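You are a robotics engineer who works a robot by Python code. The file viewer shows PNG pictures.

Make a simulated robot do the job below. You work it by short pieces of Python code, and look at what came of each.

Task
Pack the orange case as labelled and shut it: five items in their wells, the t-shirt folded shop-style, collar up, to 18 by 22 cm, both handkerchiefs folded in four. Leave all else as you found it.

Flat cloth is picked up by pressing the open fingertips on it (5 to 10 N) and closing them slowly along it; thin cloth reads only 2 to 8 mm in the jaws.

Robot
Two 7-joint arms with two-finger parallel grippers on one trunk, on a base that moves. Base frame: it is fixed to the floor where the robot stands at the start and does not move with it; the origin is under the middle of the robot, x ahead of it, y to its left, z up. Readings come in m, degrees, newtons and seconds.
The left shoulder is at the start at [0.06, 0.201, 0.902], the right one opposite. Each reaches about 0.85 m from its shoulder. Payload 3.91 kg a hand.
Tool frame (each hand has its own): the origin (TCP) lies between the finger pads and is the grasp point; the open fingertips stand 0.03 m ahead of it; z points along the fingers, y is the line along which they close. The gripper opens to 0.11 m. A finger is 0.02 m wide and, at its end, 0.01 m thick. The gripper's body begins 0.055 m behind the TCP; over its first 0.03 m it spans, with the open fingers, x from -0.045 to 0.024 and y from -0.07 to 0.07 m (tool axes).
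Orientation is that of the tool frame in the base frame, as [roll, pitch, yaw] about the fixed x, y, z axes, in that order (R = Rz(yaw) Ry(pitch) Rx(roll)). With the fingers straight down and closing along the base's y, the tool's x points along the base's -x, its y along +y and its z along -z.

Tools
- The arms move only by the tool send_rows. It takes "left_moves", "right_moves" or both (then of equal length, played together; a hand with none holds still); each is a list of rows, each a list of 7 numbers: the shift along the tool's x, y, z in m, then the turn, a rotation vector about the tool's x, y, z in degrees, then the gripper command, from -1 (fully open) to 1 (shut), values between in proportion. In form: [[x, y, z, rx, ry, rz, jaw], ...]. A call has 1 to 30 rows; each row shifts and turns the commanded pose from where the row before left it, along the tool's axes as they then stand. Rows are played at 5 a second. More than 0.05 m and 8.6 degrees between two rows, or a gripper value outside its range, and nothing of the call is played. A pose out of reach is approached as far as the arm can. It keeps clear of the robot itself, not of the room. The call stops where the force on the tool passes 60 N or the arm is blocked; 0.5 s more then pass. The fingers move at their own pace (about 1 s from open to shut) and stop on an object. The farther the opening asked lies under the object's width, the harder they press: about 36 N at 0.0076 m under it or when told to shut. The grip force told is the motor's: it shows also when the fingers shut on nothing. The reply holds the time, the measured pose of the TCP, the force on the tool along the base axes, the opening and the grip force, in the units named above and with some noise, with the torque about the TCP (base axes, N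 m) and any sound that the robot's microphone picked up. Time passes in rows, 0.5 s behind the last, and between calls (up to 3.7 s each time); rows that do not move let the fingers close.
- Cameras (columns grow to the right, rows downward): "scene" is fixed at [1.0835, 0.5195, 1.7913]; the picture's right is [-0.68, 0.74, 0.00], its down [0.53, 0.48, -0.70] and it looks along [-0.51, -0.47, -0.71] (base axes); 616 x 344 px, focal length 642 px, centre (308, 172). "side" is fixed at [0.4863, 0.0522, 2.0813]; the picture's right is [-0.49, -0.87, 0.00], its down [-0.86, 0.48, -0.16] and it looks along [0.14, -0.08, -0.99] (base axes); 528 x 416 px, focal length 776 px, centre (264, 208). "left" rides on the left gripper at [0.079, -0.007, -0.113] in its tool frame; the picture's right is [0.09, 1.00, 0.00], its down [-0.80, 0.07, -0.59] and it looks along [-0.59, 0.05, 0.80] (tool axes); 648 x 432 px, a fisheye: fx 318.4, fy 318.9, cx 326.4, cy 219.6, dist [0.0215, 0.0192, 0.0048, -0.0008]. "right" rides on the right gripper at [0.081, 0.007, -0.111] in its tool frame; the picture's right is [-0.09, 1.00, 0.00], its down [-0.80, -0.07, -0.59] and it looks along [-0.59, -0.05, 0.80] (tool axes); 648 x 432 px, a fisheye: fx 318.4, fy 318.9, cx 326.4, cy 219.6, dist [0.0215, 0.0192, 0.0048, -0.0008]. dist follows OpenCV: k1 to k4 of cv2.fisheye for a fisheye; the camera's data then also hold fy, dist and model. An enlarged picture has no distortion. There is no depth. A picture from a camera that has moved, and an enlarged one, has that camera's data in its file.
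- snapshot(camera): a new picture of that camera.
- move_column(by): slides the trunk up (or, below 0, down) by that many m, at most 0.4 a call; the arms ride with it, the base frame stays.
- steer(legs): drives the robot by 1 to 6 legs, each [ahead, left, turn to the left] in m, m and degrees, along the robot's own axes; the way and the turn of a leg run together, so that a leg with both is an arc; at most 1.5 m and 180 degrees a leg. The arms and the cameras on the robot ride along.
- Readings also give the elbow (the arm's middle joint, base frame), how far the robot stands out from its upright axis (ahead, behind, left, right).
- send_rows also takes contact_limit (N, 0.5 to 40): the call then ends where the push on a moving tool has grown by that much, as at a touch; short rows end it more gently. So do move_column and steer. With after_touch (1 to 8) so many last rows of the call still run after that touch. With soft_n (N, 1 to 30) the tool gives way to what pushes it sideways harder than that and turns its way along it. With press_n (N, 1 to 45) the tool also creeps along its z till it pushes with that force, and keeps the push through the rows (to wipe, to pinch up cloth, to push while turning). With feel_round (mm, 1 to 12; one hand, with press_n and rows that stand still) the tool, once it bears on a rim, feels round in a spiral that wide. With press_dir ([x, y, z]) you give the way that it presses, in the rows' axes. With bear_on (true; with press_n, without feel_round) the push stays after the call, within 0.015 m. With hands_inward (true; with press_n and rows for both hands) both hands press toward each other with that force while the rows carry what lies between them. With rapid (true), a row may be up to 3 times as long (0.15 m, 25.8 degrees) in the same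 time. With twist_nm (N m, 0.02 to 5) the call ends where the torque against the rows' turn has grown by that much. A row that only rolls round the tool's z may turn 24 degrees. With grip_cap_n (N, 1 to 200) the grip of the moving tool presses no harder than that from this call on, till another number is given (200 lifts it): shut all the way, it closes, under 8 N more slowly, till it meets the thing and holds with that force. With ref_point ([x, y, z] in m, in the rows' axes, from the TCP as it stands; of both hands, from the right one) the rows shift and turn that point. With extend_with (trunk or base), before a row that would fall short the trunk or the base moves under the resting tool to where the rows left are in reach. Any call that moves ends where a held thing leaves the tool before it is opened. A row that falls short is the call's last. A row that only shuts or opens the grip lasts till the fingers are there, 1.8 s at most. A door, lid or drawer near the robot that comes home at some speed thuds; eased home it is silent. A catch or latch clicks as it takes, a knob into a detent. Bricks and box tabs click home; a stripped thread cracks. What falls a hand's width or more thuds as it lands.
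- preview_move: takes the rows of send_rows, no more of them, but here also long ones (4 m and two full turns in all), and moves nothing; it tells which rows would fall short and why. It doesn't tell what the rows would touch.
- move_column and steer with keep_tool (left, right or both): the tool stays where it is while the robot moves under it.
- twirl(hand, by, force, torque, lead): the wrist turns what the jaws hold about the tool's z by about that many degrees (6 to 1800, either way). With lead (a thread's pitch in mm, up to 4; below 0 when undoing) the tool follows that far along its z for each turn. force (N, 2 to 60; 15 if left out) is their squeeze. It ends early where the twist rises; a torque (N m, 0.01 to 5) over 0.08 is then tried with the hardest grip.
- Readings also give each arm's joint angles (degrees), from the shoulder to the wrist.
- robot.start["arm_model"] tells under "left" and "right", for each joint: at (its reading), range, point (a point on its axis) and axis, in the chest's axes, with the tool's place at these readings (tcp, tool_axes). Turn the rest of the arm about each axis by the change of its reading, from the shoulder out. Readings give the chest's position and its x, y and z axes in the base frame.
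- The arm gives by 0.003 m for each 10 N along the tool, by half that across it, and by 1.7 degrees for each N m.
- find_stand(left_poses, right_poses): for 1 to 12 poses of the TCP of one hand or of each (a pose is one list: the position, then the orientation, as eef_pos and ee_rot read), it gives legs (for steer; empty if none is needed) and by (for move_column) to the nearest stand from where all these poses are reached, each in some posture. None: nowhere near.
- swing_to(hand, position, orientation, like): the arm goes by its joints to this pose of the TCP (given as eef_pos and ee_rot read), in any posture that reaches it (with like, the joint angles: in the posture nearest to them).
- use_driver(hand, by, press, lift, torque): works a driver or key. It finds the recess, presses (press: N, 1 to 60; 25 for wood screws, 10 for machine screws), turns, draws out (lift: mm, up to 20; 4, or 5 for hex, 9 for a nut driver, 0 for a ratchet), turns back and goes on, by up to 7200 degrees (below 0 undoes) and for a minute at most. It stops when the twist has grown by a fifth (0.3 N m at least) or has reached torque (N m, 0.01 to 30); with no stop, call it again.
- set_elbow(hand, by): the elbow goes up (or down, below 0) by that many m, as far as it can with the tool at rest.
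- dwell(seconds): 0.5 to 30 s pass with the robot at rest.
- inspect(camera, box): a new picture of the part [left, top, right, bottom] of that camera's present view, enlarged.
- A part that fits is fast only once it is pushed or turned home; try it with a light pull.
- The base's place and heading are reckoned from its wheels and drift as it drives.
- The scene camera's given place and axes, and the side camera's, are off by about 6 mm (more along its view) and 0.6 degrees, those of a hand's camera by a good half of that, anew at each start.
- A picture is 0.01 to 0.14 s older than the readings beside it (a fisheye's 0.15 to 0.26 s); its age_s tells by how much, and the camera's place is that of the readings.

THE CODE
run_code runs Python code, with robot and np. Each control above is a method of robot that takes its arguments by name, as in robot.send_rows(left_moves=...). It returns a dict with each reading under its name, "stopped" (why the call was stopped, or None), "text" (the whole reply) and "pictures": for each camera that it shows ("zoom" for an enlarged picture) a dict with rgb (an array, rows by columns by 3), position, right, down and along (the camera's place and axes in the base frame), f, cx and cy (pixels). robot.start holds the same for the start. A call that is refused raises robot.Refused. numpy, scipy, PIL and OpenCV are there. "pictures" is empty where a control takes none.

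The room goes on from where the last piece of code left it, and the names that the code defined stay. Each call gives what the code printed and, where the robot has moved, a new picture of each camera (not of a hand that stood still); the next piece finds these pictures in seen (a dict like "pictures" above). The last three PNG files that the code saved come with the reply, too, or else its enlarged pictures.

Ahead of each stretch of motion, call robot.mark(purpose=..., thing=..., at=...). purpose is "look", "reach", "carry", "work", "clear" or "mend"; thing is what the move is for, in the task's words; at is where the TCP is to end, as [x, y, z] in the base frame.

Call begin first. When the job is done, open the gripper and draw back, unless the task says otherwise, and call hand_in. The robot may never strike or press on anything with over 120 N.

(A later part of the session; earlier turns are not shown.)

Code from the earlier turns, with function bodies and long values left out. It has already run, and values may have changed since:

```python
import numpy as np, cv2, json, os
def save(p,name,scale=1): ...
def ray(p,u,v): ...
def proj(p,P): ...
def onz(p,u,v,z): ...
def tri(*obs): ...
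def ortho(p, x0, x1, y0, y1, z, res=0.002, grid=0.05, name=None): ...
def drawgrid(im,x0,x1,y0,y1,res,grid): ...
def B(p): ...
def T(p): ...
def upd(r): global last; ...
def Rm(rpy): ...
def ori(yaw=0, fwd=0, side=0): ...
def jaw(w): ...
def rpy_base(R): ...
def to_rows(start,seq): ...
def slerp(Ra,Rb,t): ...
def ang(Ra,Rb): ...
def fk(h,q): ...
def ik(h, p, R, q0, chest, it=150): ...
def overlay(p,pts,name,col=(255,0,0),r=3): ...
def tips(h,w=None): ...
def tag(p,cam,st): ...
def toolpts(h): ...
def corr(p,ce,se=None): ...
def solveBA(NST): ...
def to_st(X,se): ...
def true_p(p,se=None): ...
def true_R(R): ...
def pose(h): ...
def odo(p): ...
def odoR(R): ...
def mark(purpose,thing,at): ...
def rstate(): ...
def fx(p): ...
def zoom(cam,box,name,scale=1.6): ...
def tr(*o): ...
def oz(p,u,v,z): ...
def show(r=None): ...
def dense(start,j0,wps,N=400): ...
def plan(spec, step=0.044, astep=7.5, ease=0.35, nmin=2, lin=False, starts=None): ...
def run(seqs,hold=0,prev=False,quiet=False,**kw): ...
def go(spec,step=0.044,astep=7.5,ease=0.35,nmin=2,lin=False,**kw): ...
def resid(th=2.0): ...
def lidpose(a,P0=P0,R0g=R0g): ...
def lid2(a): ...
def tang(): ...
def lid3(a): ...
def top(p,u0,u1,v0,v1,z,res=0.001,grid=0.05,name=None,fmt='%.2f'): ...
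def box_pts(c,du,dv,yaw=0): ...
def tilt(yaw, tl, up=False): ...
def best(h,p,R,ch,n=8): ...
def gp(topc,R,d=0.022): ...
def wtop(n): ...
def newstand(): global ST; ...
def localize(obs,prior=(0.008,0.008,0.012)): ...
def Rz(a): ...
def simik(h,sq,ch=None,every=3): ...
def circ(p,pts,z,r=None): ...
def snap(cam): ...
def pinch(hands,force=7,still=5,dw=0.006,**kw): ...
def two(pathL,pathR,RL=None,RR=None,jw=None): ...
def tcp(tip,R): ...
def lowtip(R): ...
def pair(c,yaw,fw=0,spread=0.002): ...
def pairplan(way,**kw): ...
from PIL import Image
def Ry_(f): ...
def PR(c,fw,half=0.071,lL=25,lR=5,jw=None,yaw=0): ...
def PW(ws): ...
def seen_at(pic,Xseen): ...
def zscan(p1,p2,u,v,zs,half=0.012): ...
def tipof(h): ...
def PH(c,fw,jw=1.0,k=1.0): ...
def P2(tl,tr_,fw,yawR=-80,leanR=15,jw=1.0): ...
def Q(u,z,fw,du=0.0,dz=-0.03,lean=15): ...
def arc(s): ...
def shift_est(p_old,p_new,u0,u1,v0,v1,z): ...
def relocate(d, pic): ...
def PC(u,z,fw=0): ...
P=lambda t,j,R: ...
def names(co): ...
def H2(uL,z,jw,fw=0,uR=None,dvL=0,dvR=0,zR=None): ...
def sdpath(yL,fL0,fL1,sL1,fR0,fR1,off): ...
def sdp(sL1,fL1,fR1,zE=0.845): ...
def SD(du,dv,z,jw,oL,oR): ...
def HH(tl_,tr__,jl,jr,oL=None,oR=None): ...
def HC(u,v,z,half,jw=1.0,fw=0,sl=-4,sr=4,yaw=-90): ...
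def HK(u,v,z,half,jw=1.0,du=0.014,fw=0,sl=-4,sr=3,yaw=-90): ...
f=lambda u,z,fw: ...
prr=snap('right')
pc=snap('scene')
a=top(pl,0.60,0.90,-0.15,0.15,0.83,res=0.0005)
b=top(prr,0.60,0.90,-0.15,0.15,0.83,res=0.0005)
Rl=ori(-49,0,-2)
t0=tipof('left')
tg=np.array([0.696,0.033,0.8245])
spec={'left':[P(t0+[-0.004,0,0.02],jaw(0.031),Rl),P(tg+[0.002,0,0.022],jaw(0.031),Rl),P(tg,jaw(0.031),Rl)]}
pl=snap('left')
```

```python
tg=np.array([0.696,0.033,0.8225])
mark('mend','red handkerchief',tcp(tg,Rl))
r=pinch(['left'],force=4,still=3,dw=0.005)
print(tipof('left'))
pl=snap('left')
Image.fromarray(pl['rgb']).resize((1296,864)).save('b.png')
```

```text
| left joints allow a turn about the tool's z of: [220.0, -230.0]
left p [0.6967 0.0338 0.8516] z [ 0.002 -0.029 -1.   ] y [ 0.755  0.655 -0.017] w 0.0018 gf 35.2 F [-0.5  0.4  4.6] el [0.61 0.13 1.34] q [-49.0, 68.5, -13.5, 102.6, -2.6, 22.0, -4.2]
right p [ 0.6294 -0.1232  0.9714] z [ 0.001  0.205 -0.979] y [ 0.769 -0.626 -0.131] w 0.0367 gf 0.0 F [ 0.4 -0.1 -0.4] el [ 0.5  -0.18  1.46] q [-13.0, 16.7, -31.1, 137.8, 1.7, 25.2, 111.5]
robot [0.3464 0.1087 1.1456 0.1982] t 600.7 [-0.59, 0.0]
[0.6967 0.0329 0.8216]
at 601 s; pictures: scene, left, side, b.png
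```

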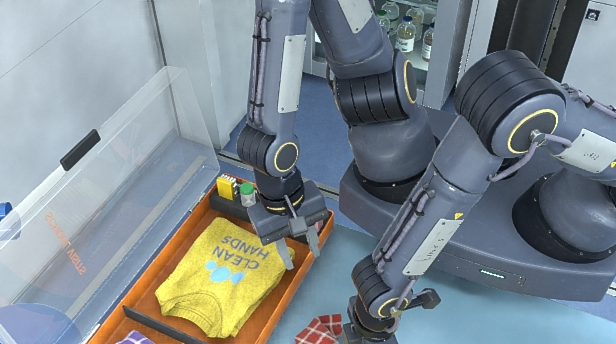

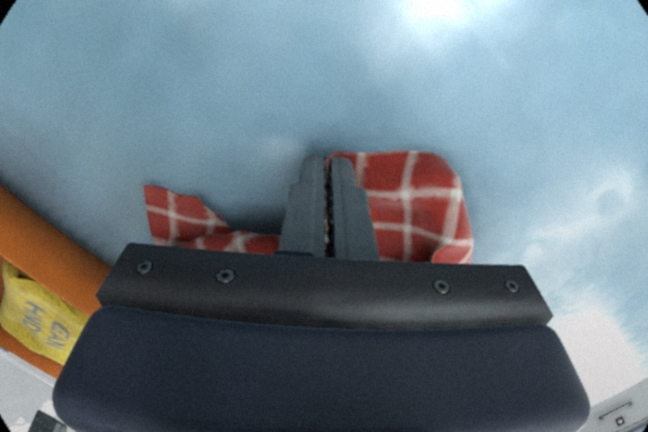

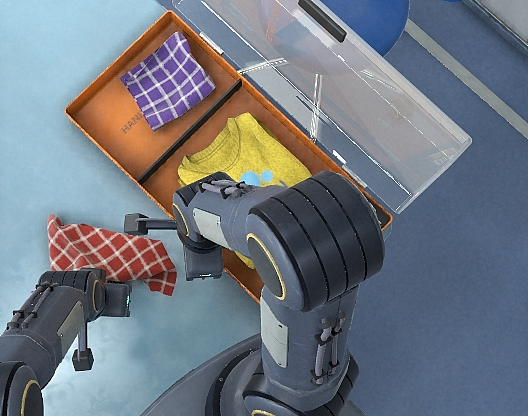

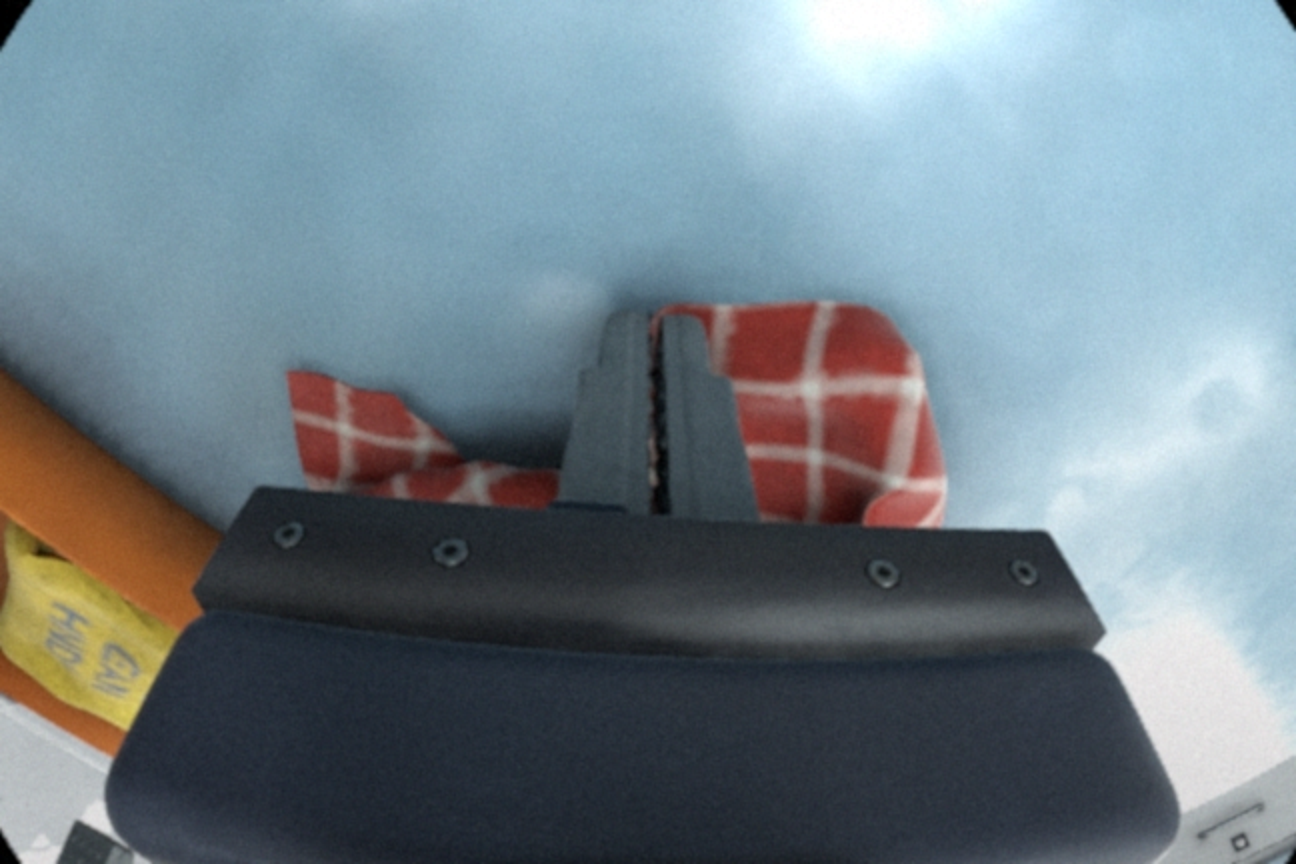

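```python
t0=tipof('left')
R1=ori(-90,0,-4)
tg=np.array([0.665,0.135,0.852])
mark('mend','red handkerchief',tcp(tg,R1))
spec={'left':[P(t0+[-0.004,0.012,0.018],1.0,ori(-53,0,-2)),P(tg,1.0,R1)]}
pr=go(spec,step=0.022,astep=6,prev=True)
if 'every row' in pr['text']:
    r=go(spec,step=0.022,astep=6)
pl=snap('left'); prr=snap('right'); ps=zoom('side',[0,166,304,416],'s.png')
a=top(pl,0.58,0.90,-0.13,0.19,0.826,res=0.0005)
b=top(prr,0.58,0.90,-0.13,0.19,0.826,res=0.0005)
Image.fromarray(np.hstack([a,b])).save('a.png')
top(ps,0.58,0.90,-0.13,0.19,0.826,res=0.0005,name='b.png')
```

```text
9 rows; every row is in reach
  | left joints allow a turn about the tool's z of: [180.0, -300.0]
left p [0.6647 0.1377 0.8805] z [ 0.002 -0.071 -0.997] y [ 1.    -0.     0.002] w 0.0018 gf 35.7 F [-0.2 -0.3 -0.2] el [0.63 0.23 1.39] q [-36.4, 54.4, -10.9, 123.4, -25.9, 11.6, -35.1]
right p [ 0.6295 -0.1228  0.9715] z [ 0.001  0.205 -0.979] y [ 0.769 -0.626 -0.131] w 0.0367 gf 0.0 F [ 1.  -0.3 -0.3] el [ 0.5  -0.18  1.46] q [-13.0, 16.7, -31.2, 137.8, 1.7, 25.2, 111.5]
robot [0.3466 0.1092 1.1456 0.1982] t 603.0 [-0.59, 0.0]
at 603 s; pictures: scene, left, side, s.png, a.png, b.png
```

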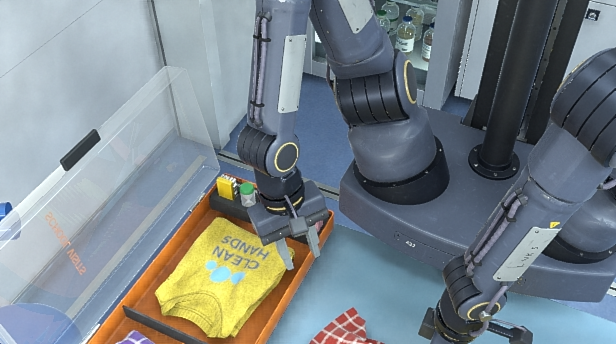

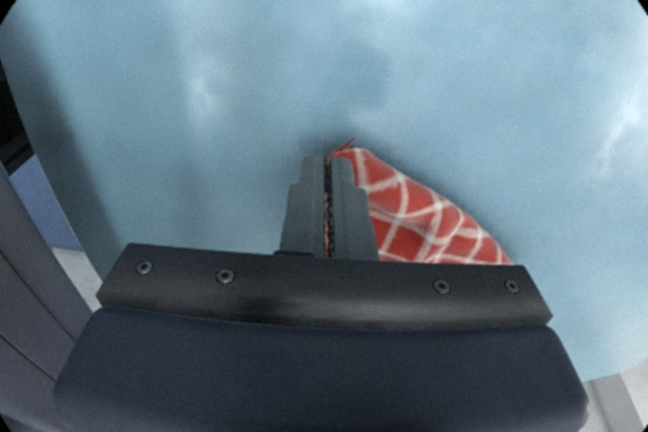

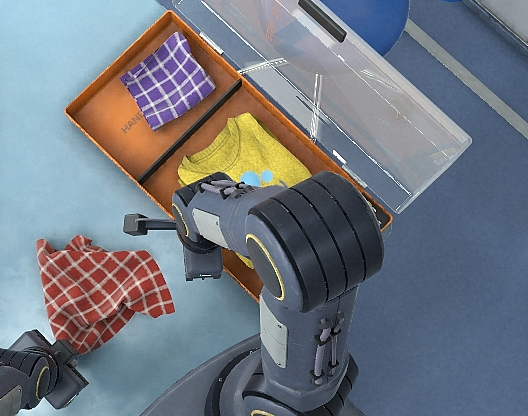

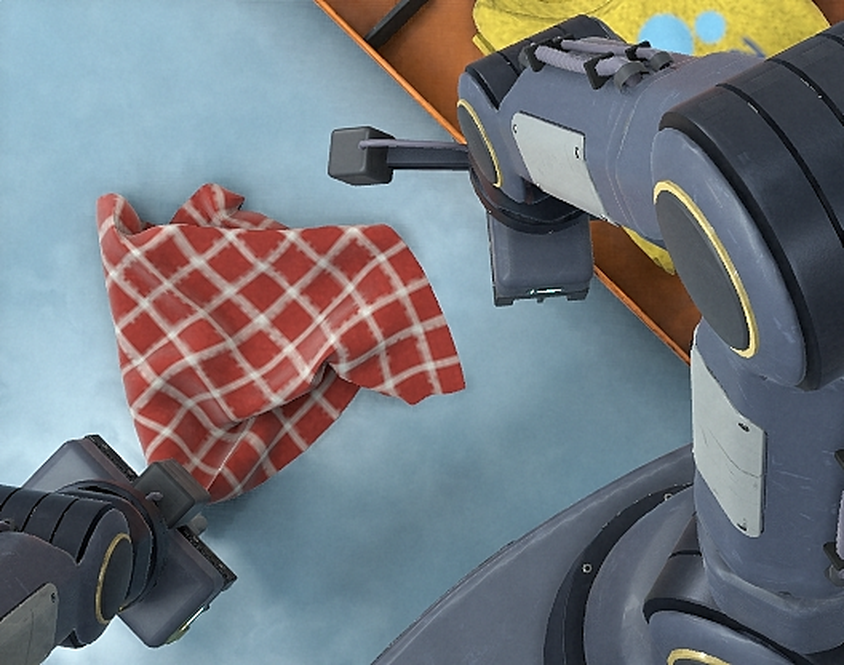

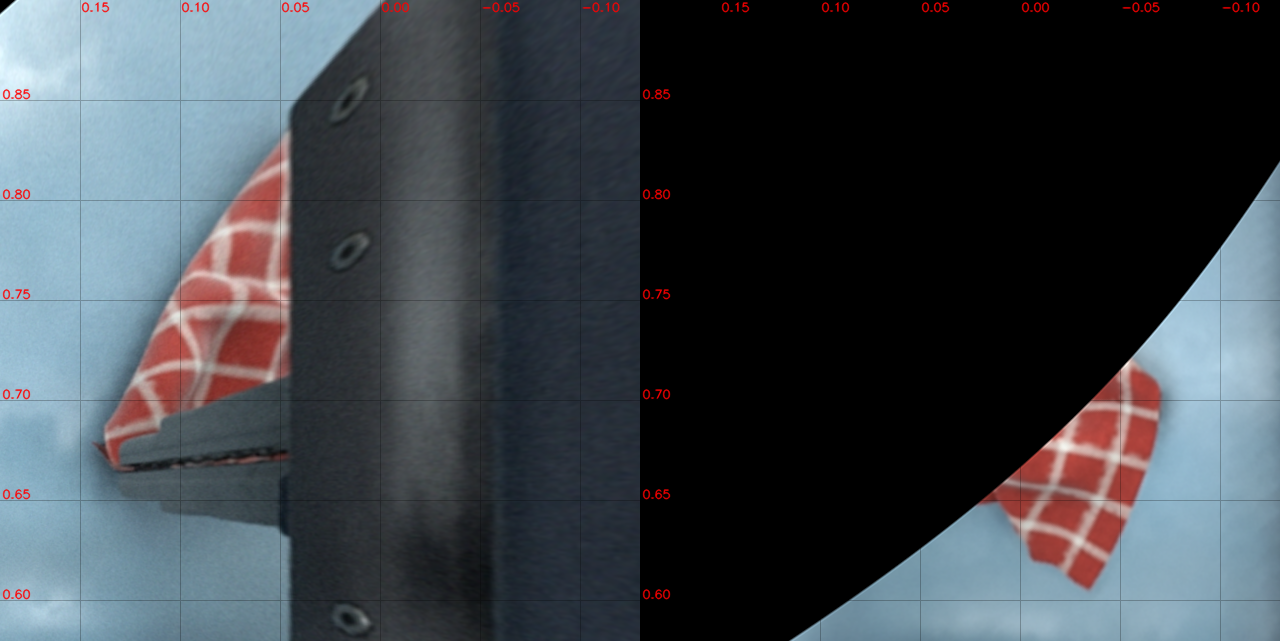

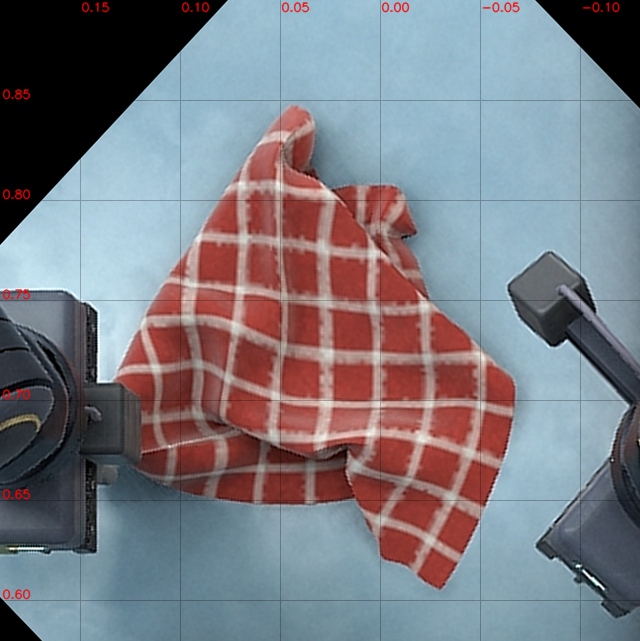

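```python
Rr=ori(-111,0,3)
e1=np.array([0.93,-0.36]); e2=np.array([0.36,0.93])
c1=np.array([0.606,-0.033])
q=c1+0.0235*e1+0.012*e2
tg=np.array([q[0],q[1],0.8245]); print(tg)
mark('mend','red handkerchief',tcp(tg,Rr))
spec={'right':[P(tg+[0,-0.01,0.05],jaw(0.036),ori(-113,0,4)),P(tg,jaw(0.036),Rr)]}
pr=go(spec,step=0.03,prev=True)
if 'every row' in pr['text']:
    r=go(spec,step=0.03)
prr=snap('right')
top(prr,0.56,0.76,-0.12,0.08,0.824,res=0.0004,name='a.png',grid=0.02)
Image.fromarray(prr['rgb']).resize((1296,864)).save('b.png')
```

```text
[ 0.6322 -0.0303  0.8245]
7 rows; every row is in reach
  | right joints allow a turn about the tool's z of: [140.0, -100.0]
left p [0.6649 0.138  0.8805] z [ 0.002 -0.071 -0.997] y [1.    0.001 0.002] w 0.0018 gf 35.8 F [ 0.1  0.1 -0.4] el [0.63 0.23 1.39] q [-36.5, 54.4, -11.0, 123.4, -25.9, 11.6, -34.9]
right p [ 0.633  -0.0319  0.8545] z [-0.001  0.055 -0.999] y [ 0.93  -0.366 -0.021] w 0.0367 gf 0.1 F [ 0.4 -0.2 -0.1] el [ 0.66 -0.06  1.37] q [-23.5, 53.8, -20.3, 135.7, 4.7, -4.6, 117.6]
robot [0.3469 0.1095 1.1456 0.1982] t 605.0 [-0.59, 0.0]
at 605 s; pictures: scene, right, side, a.png, b.png
```

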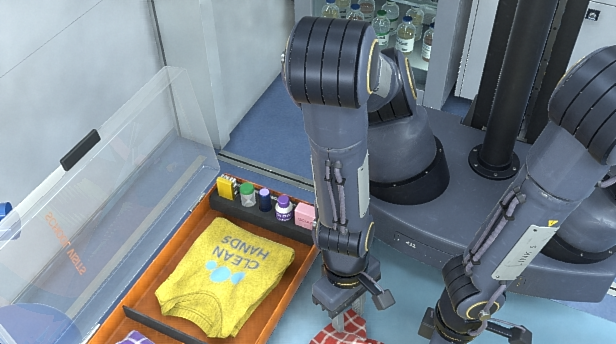

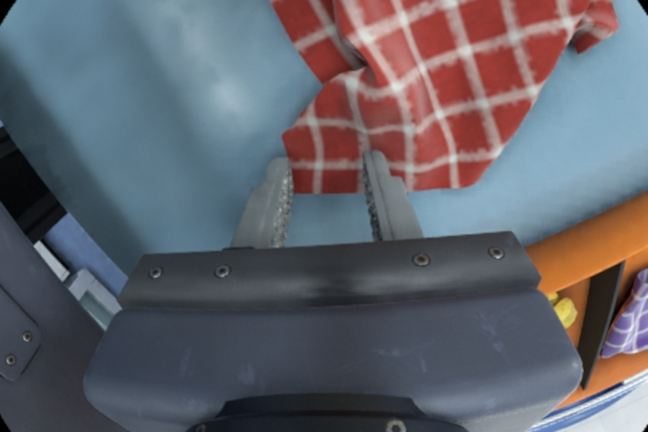

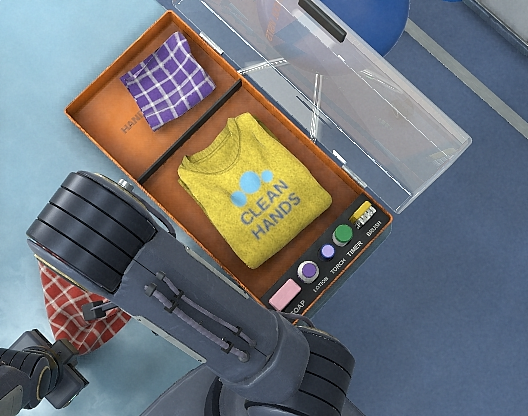

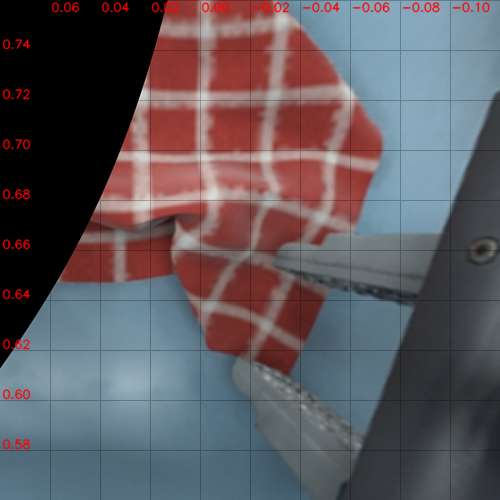

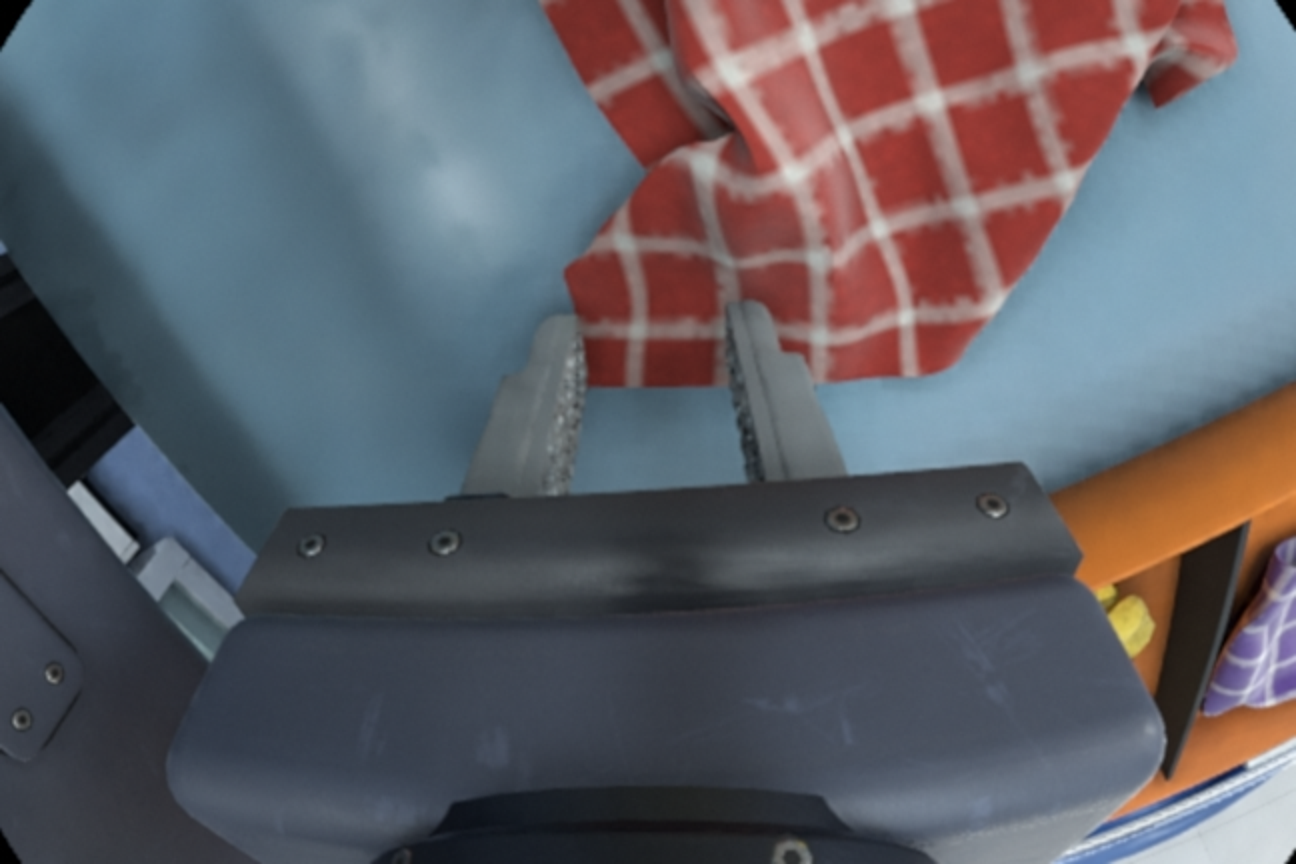

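```python
t0=tipof('right'); print(t0)
tg=np.r_[t0[:2]+0.0065*e1+0.001*e2,0.8228]
mark('mend','red handkerchief',tcp(tg,Rr))
mid=np.r_[t0[:2]+0.005*e1,0.832]
r=run({'right':[P(np.r_[t0[:2]+0.001*e1,0.831],jaw(0.036),Rr),P(np.r_[tg[:2],0.831],jaw(0.036),Rr),P(tg,jaw(0.036),Rr)]})
prr=snap('right')
top(prr,0.56,0.76,-0.12,0.08,0.823,res=0.0004,name='a.png',grid=0.02)
Image.fromarray(prr['rgb'][100:260,220:460]).resize((1200,800),Image.BICUBIC).save('b.png')
```

```text
[ 0.633  -0.0303  0.8245]
  | right joints allow a turn about the tool's z of: [140.0, -250.0]
left p [0.665  0.1379 0.8805] z [ 0.002 -0.071 -0.997] y [1.    0.001 0.002] w 0.0018 gf 35.7 F [ 0.2  0.2 -0.3] el [0.63 0.23 1.39] q [-36.5, 54.4, -11.0, 123.4, -25.9, 11.6, -34.9]
right p [ 0.6397 -0.0338  0.8529] z [-0.     0.049 -0.999] y [ 0.935 -0.353 -0.017] w 0.0339 gf 0.0 F [ 0.3 -0.3 -0.2] el [ 0.66 -0.06  1.37] q [-23.5, 54.0, -20.9, 134.5, 4.6, -3.5, 116.7]
robot [0.347  0.1096 1.1456 0.1982] t 607.1 [-0.59, 0.0]
at 607 s; pictures: scene, right, side, a.png, b.png
```

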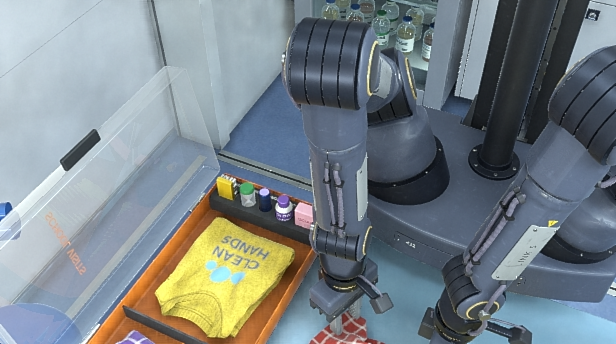

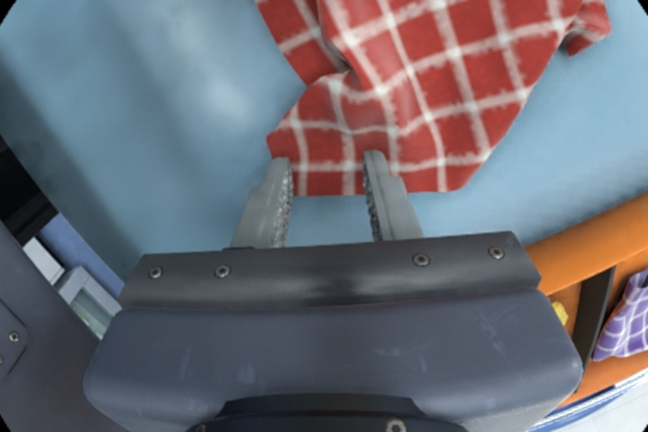

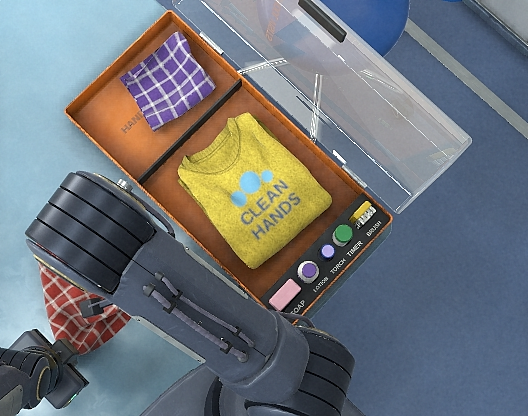

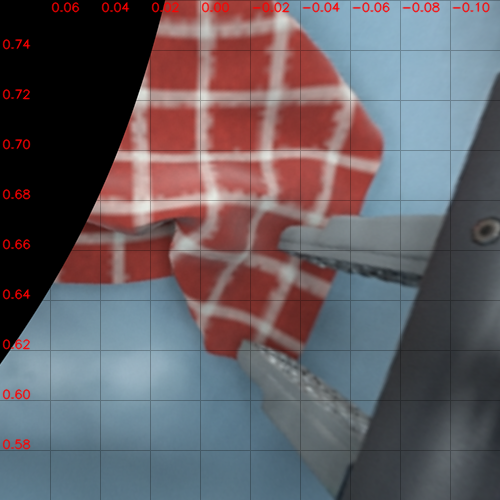

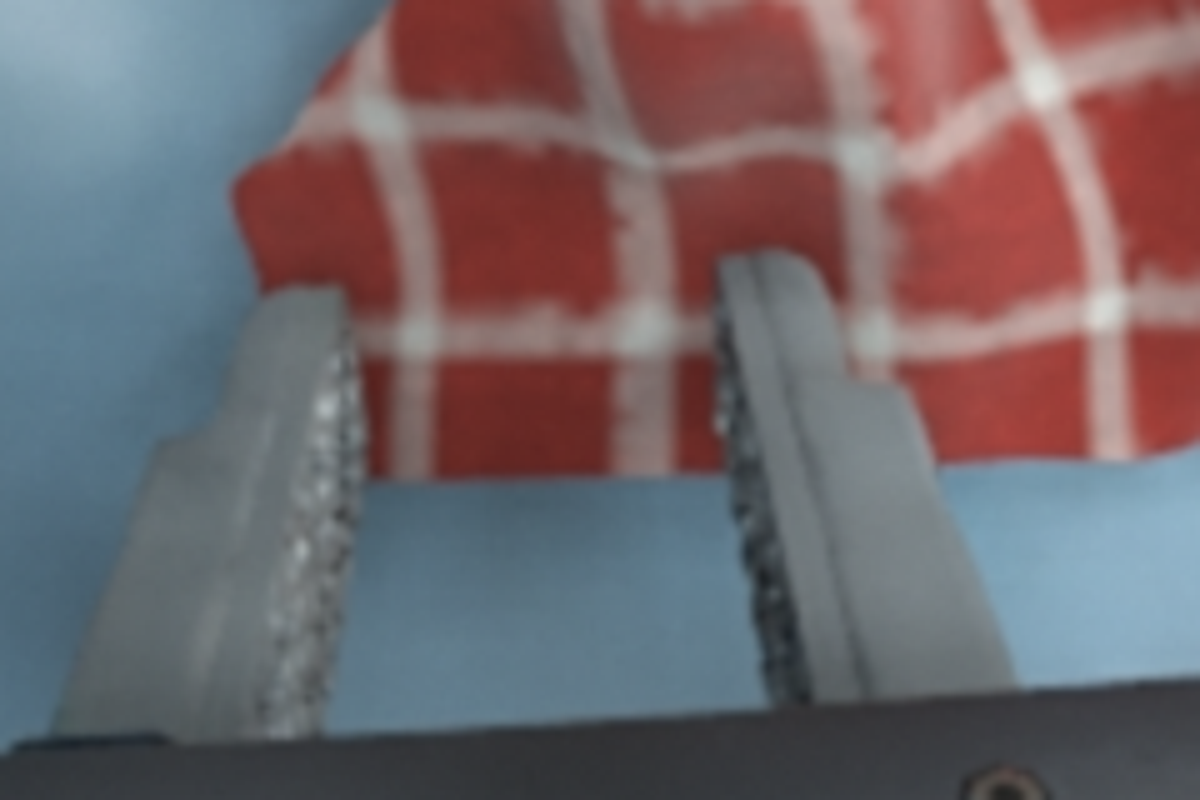

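```python
mark('mend','red handkerchief',tcp(tg,Rr))
r=pinch(['right'],force=6,still=3,dw=0.005)
print(r['stopped'],tipof('right'))
prr=snap('right')
Image.fromarray(prr['rgb'][60:260,190:490]).resize((1200,800),Image.BICUBIC).save('b.png')
```

```text
| right joints allow a turn about the tool's z of: [140.0, -240.0]
left p [0.6644 0.1384 0.8807] z [ 0.002 -0.071 -0.997] y [1.    0.001 0.002] w 0.0018 gf 36.3 F [ 0.2  0.2 -0.4] el [0.63 0.23 1.39] q [-36.5, 54.3, -11.0, 123.5, -25.9, 11.6, -34.9]
right p [ 0.6396 -0.0335  0.8517] z [ 0.007  0.049 -0.999] y [ 0.937 -0.349 -0.01 ] w 0.0018 gf 36.0 F [-0.2  0.9  4.7] el [ 0.66 -0.06  1.37] q [-23.2, 54.3, -20.7, 134.6, 4.8, -4.4, 116.2]
robot [0.3468 0.1098 1.1456 0.1982] t 612.0 [-0.59, 0.0]
None [ 0.6399 -0.032   0.8217]
at 612 s; pictures: scene, right, side, b.png
```

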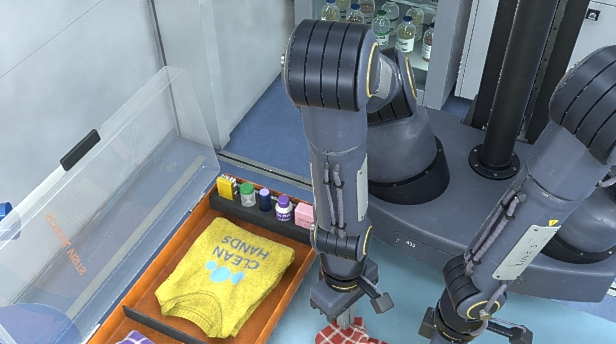

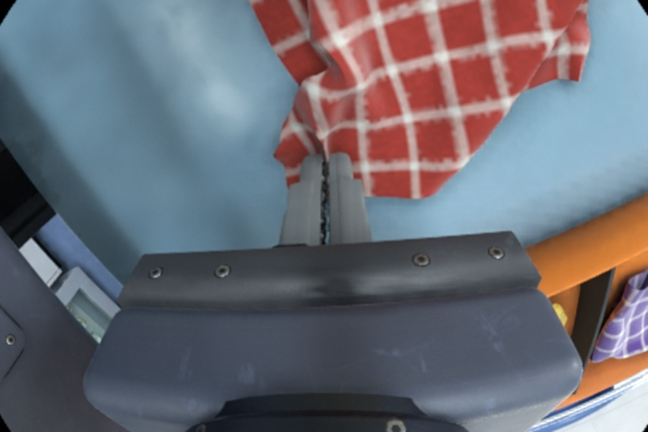

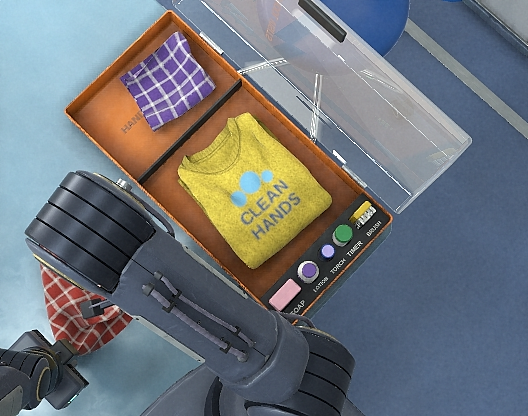

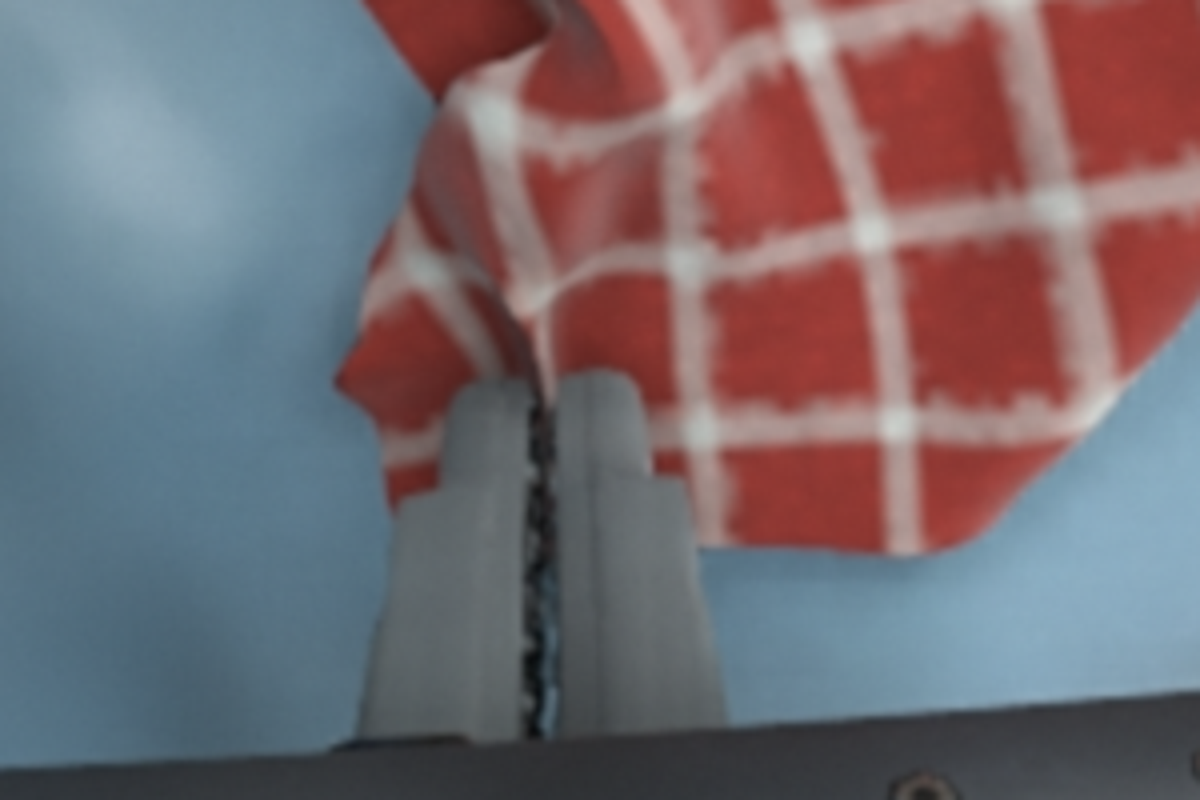

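```python
for zz,uu in ((1.05,0.78),(1.06,0.78),(1.04,0.78)):
    spec=PW([HK(0.665,0.05,0.895,0.096,du=-0.008,yaw=-95),HK(0.72,0.045,0.99,0.102,du=0),HK(uu,0.043,zz,0.103,du=0)])
    pr=go(spec,step=0.03,prev=True)
```

```text
11 rows; every row is in reach
11 rows; every row is in reach
11 rows; every row is in reach
at 612 s; pictures: scene, side
```

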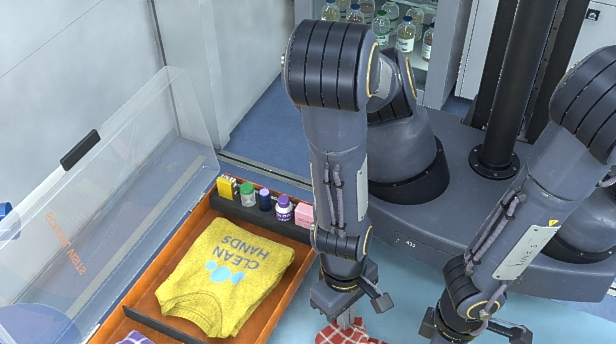

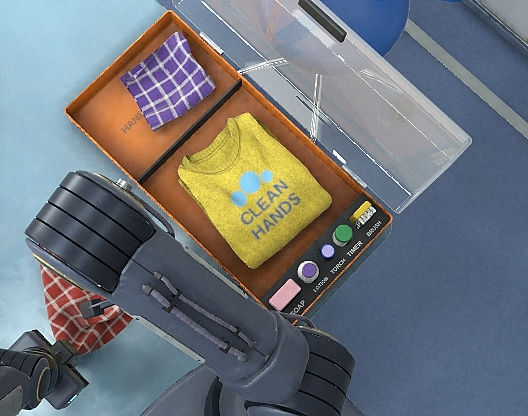

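```python
spec=PW([HK(0.665,0.05,0.895,0.096,du=-0.008,yaw=-95),HK(0.72,0.045,0.99,0.102,du=0),HK(0.78,0.043,1.05,0.104,du=0)])
mark('mend','red handkerchief',[0.78,0.043,1.08])
r=go(spec,step=0.03)
pl=snap('left'); prr=snap('right')
Image.fromarray(np.hstack([pl['rgb'],prr['rgb']])).save('b.png')
ps=zoom('side',[0,166,304,416],'s.png'); pc=zoom('scene',[200,150,520,344],'c.png')
```

```text
| left joints allow a turn about the tool's z of: [150.0, -290.0]
  | right joints allow a turn about the tool's z of: [130.0, -320.0]
left p [0.7805 0.1497 1.0796] z [-0.002 -0.073 -0.997] y [ 1.    -0.001 -0.002] w 0.0018 gf 35.5 F [ 0.2  0.  -0.1] el [0.57 0.34 1.44] q [-25.5, 32.6, 1.3, 98.3, -17.6, 57.6, -52.9]
right p [ 0.7809 -0.0628  1.0779] z [-0.005  0.056 -0.998] y [ 1.    -0.004 -0.005] w 0.0018 gf 36.0 F [ 0.2 -0.2 -0.8] el [ 0.53 -0.12  1.46] q [-32.7, 25.2, -29.6, 104.4, -5.7, 55.2, 99.1]
robot [0.3471 0.1097 1.1456 0.1982] t 614.7 [-0.59, 0.0]
at 616 s; pictures: scene, right, left, side, b.png, s.png, c.png
```

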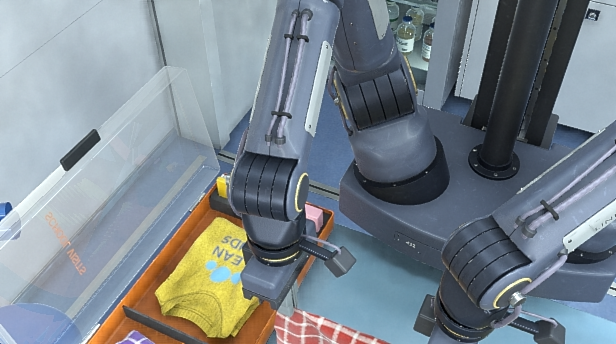

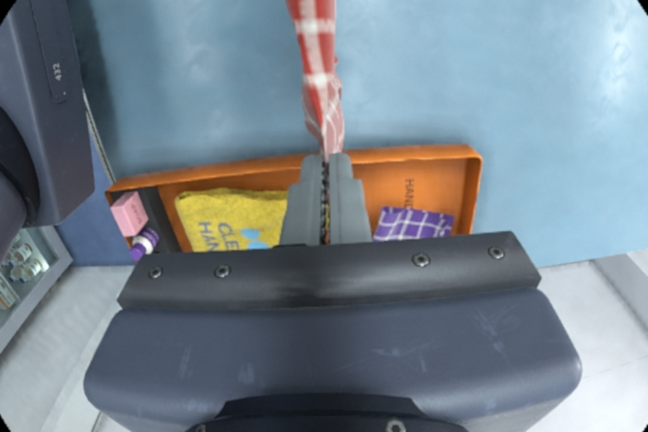

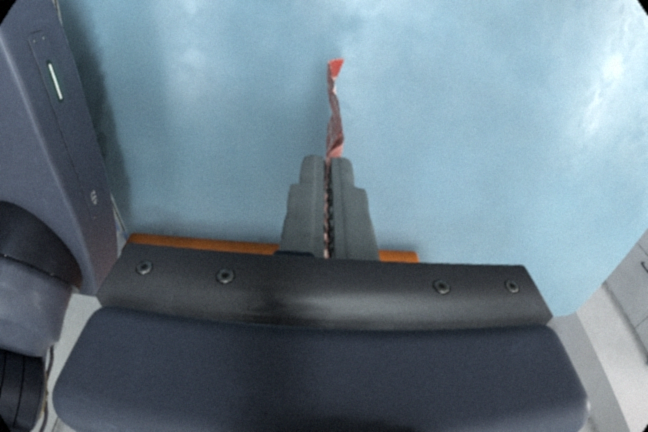

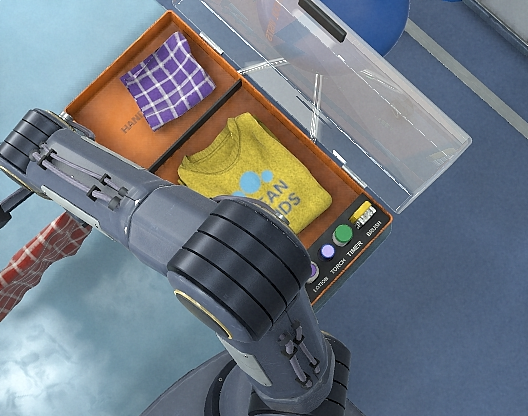

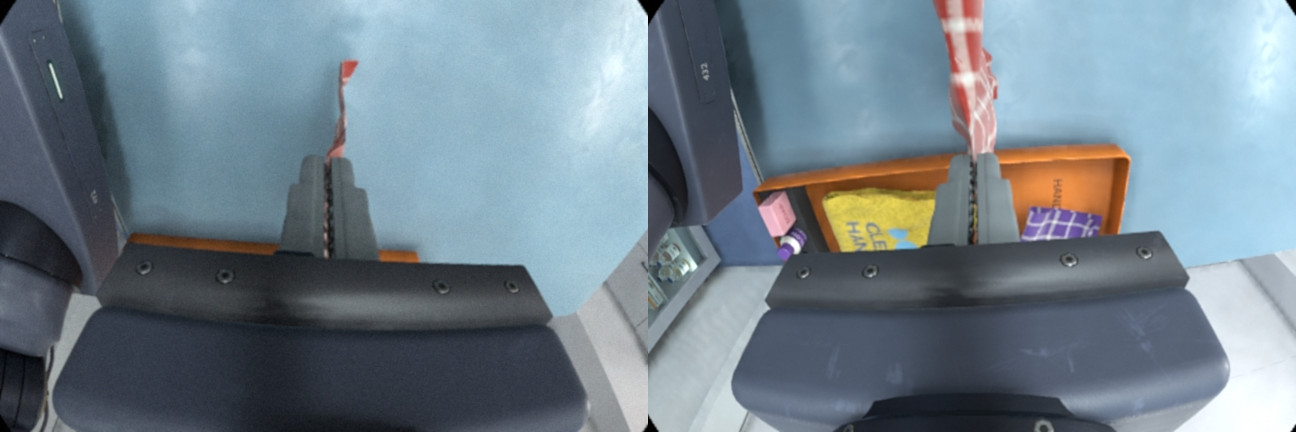

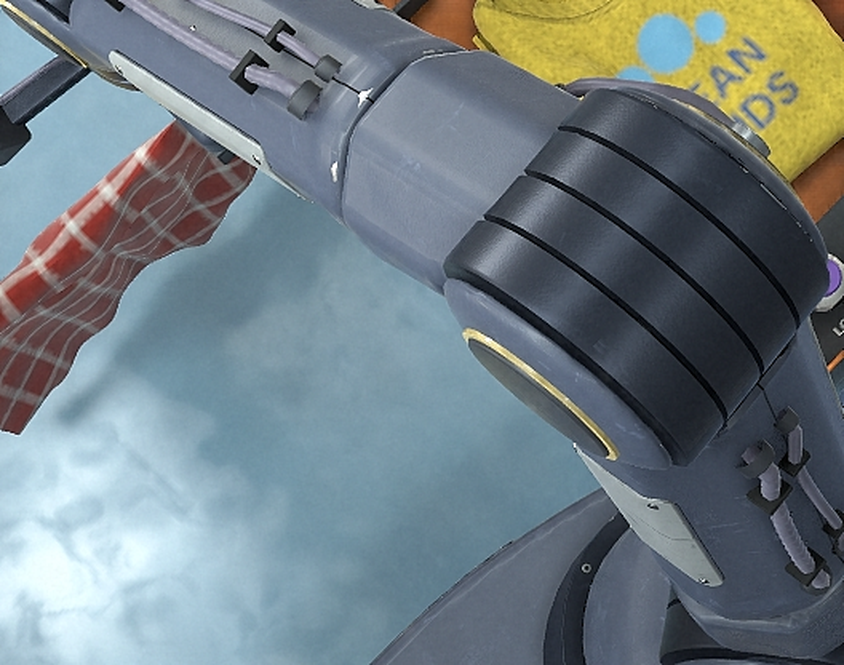

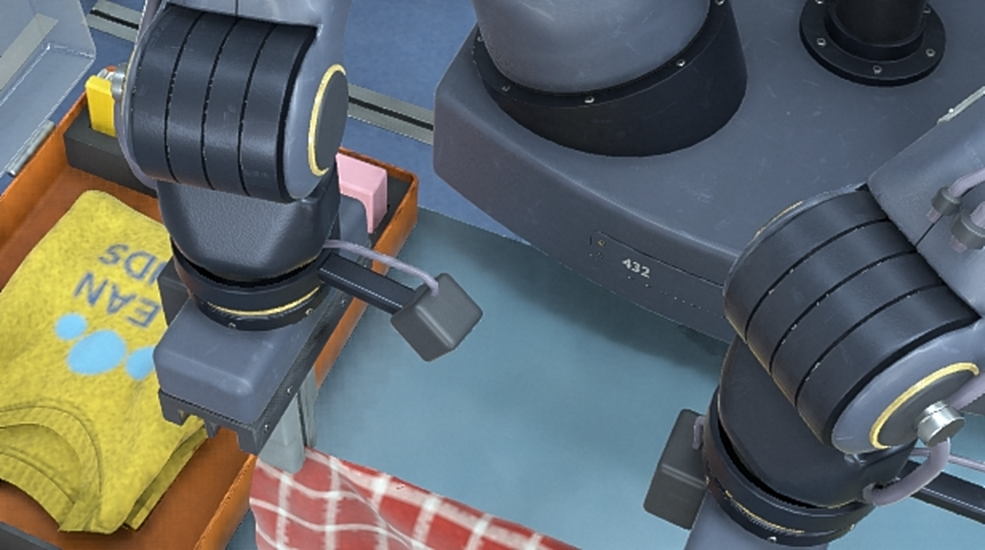

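```python
spec=PW([HK(0.762,0.043,1.031,0.104,du=0),HK(0.737,0.043,1.01,0.104,du=0),HK(0.680,0.043,0.952,0.104,du=0),HK(0.630,0.043,0.890,0.104,du=0)])
mark('work','red handkerchief',[0.63,0.043,0.92])
r=go(spec,step=0.026)
pl=snap('left'); prr=snap('right'); ps=zoom('side',[0,166,304,416],'s.png')
a=top(pl,0.58,0.86,-0.11,0.21,0.823,res=0.0006,grid=0.02)
b=top(prr,0.58,0.86,-0.11,0.21,0.823,res=0.0006,grid=0.02)
Image.fromarray(np.hstack([a,b])).save('a.png')
top(ps,0.58,0.86,-0.11,0.21,0.823,res=0.0004,name='b.png',grid=0.02)
```

```text
| left joints allow a turn about the tool's z of: [180.0, -300.0]
  | right joints allow a turn about the tool's z of: [150.0, -340.0]
left p [0.63   0.1495 0.9201] z [-0.002 -0.073 -0.997] y [ 1.     0.001 -0.002] w 0.0018 gf 35.5 F [ 0.2  0.2 -0.1] el [0.59 0.25 1.42] q [-38.9, 44.9, -9.4, 131.4, -28.8, 14.2, -29.9]
right p [ 0.6301 -0.0635  0.9198] z [-0.002  0.049 -0.999] y [ 1.     0.005 -0.002] w 0.0018 gf 36.0 F [ 0.3  0.1 -0.3] el [ 0.58 -0.1   1.43] q [-27.6, 36.5, -28.2, 139.8, -6.4, 8.5, 100.3]
robot [0.3467 0.1095 1.1456 0.1982] t 618.0 [-0.59, 0.0]
at 618 s; pictures: scene, right, left, side, s.png, a.png, b.png
```

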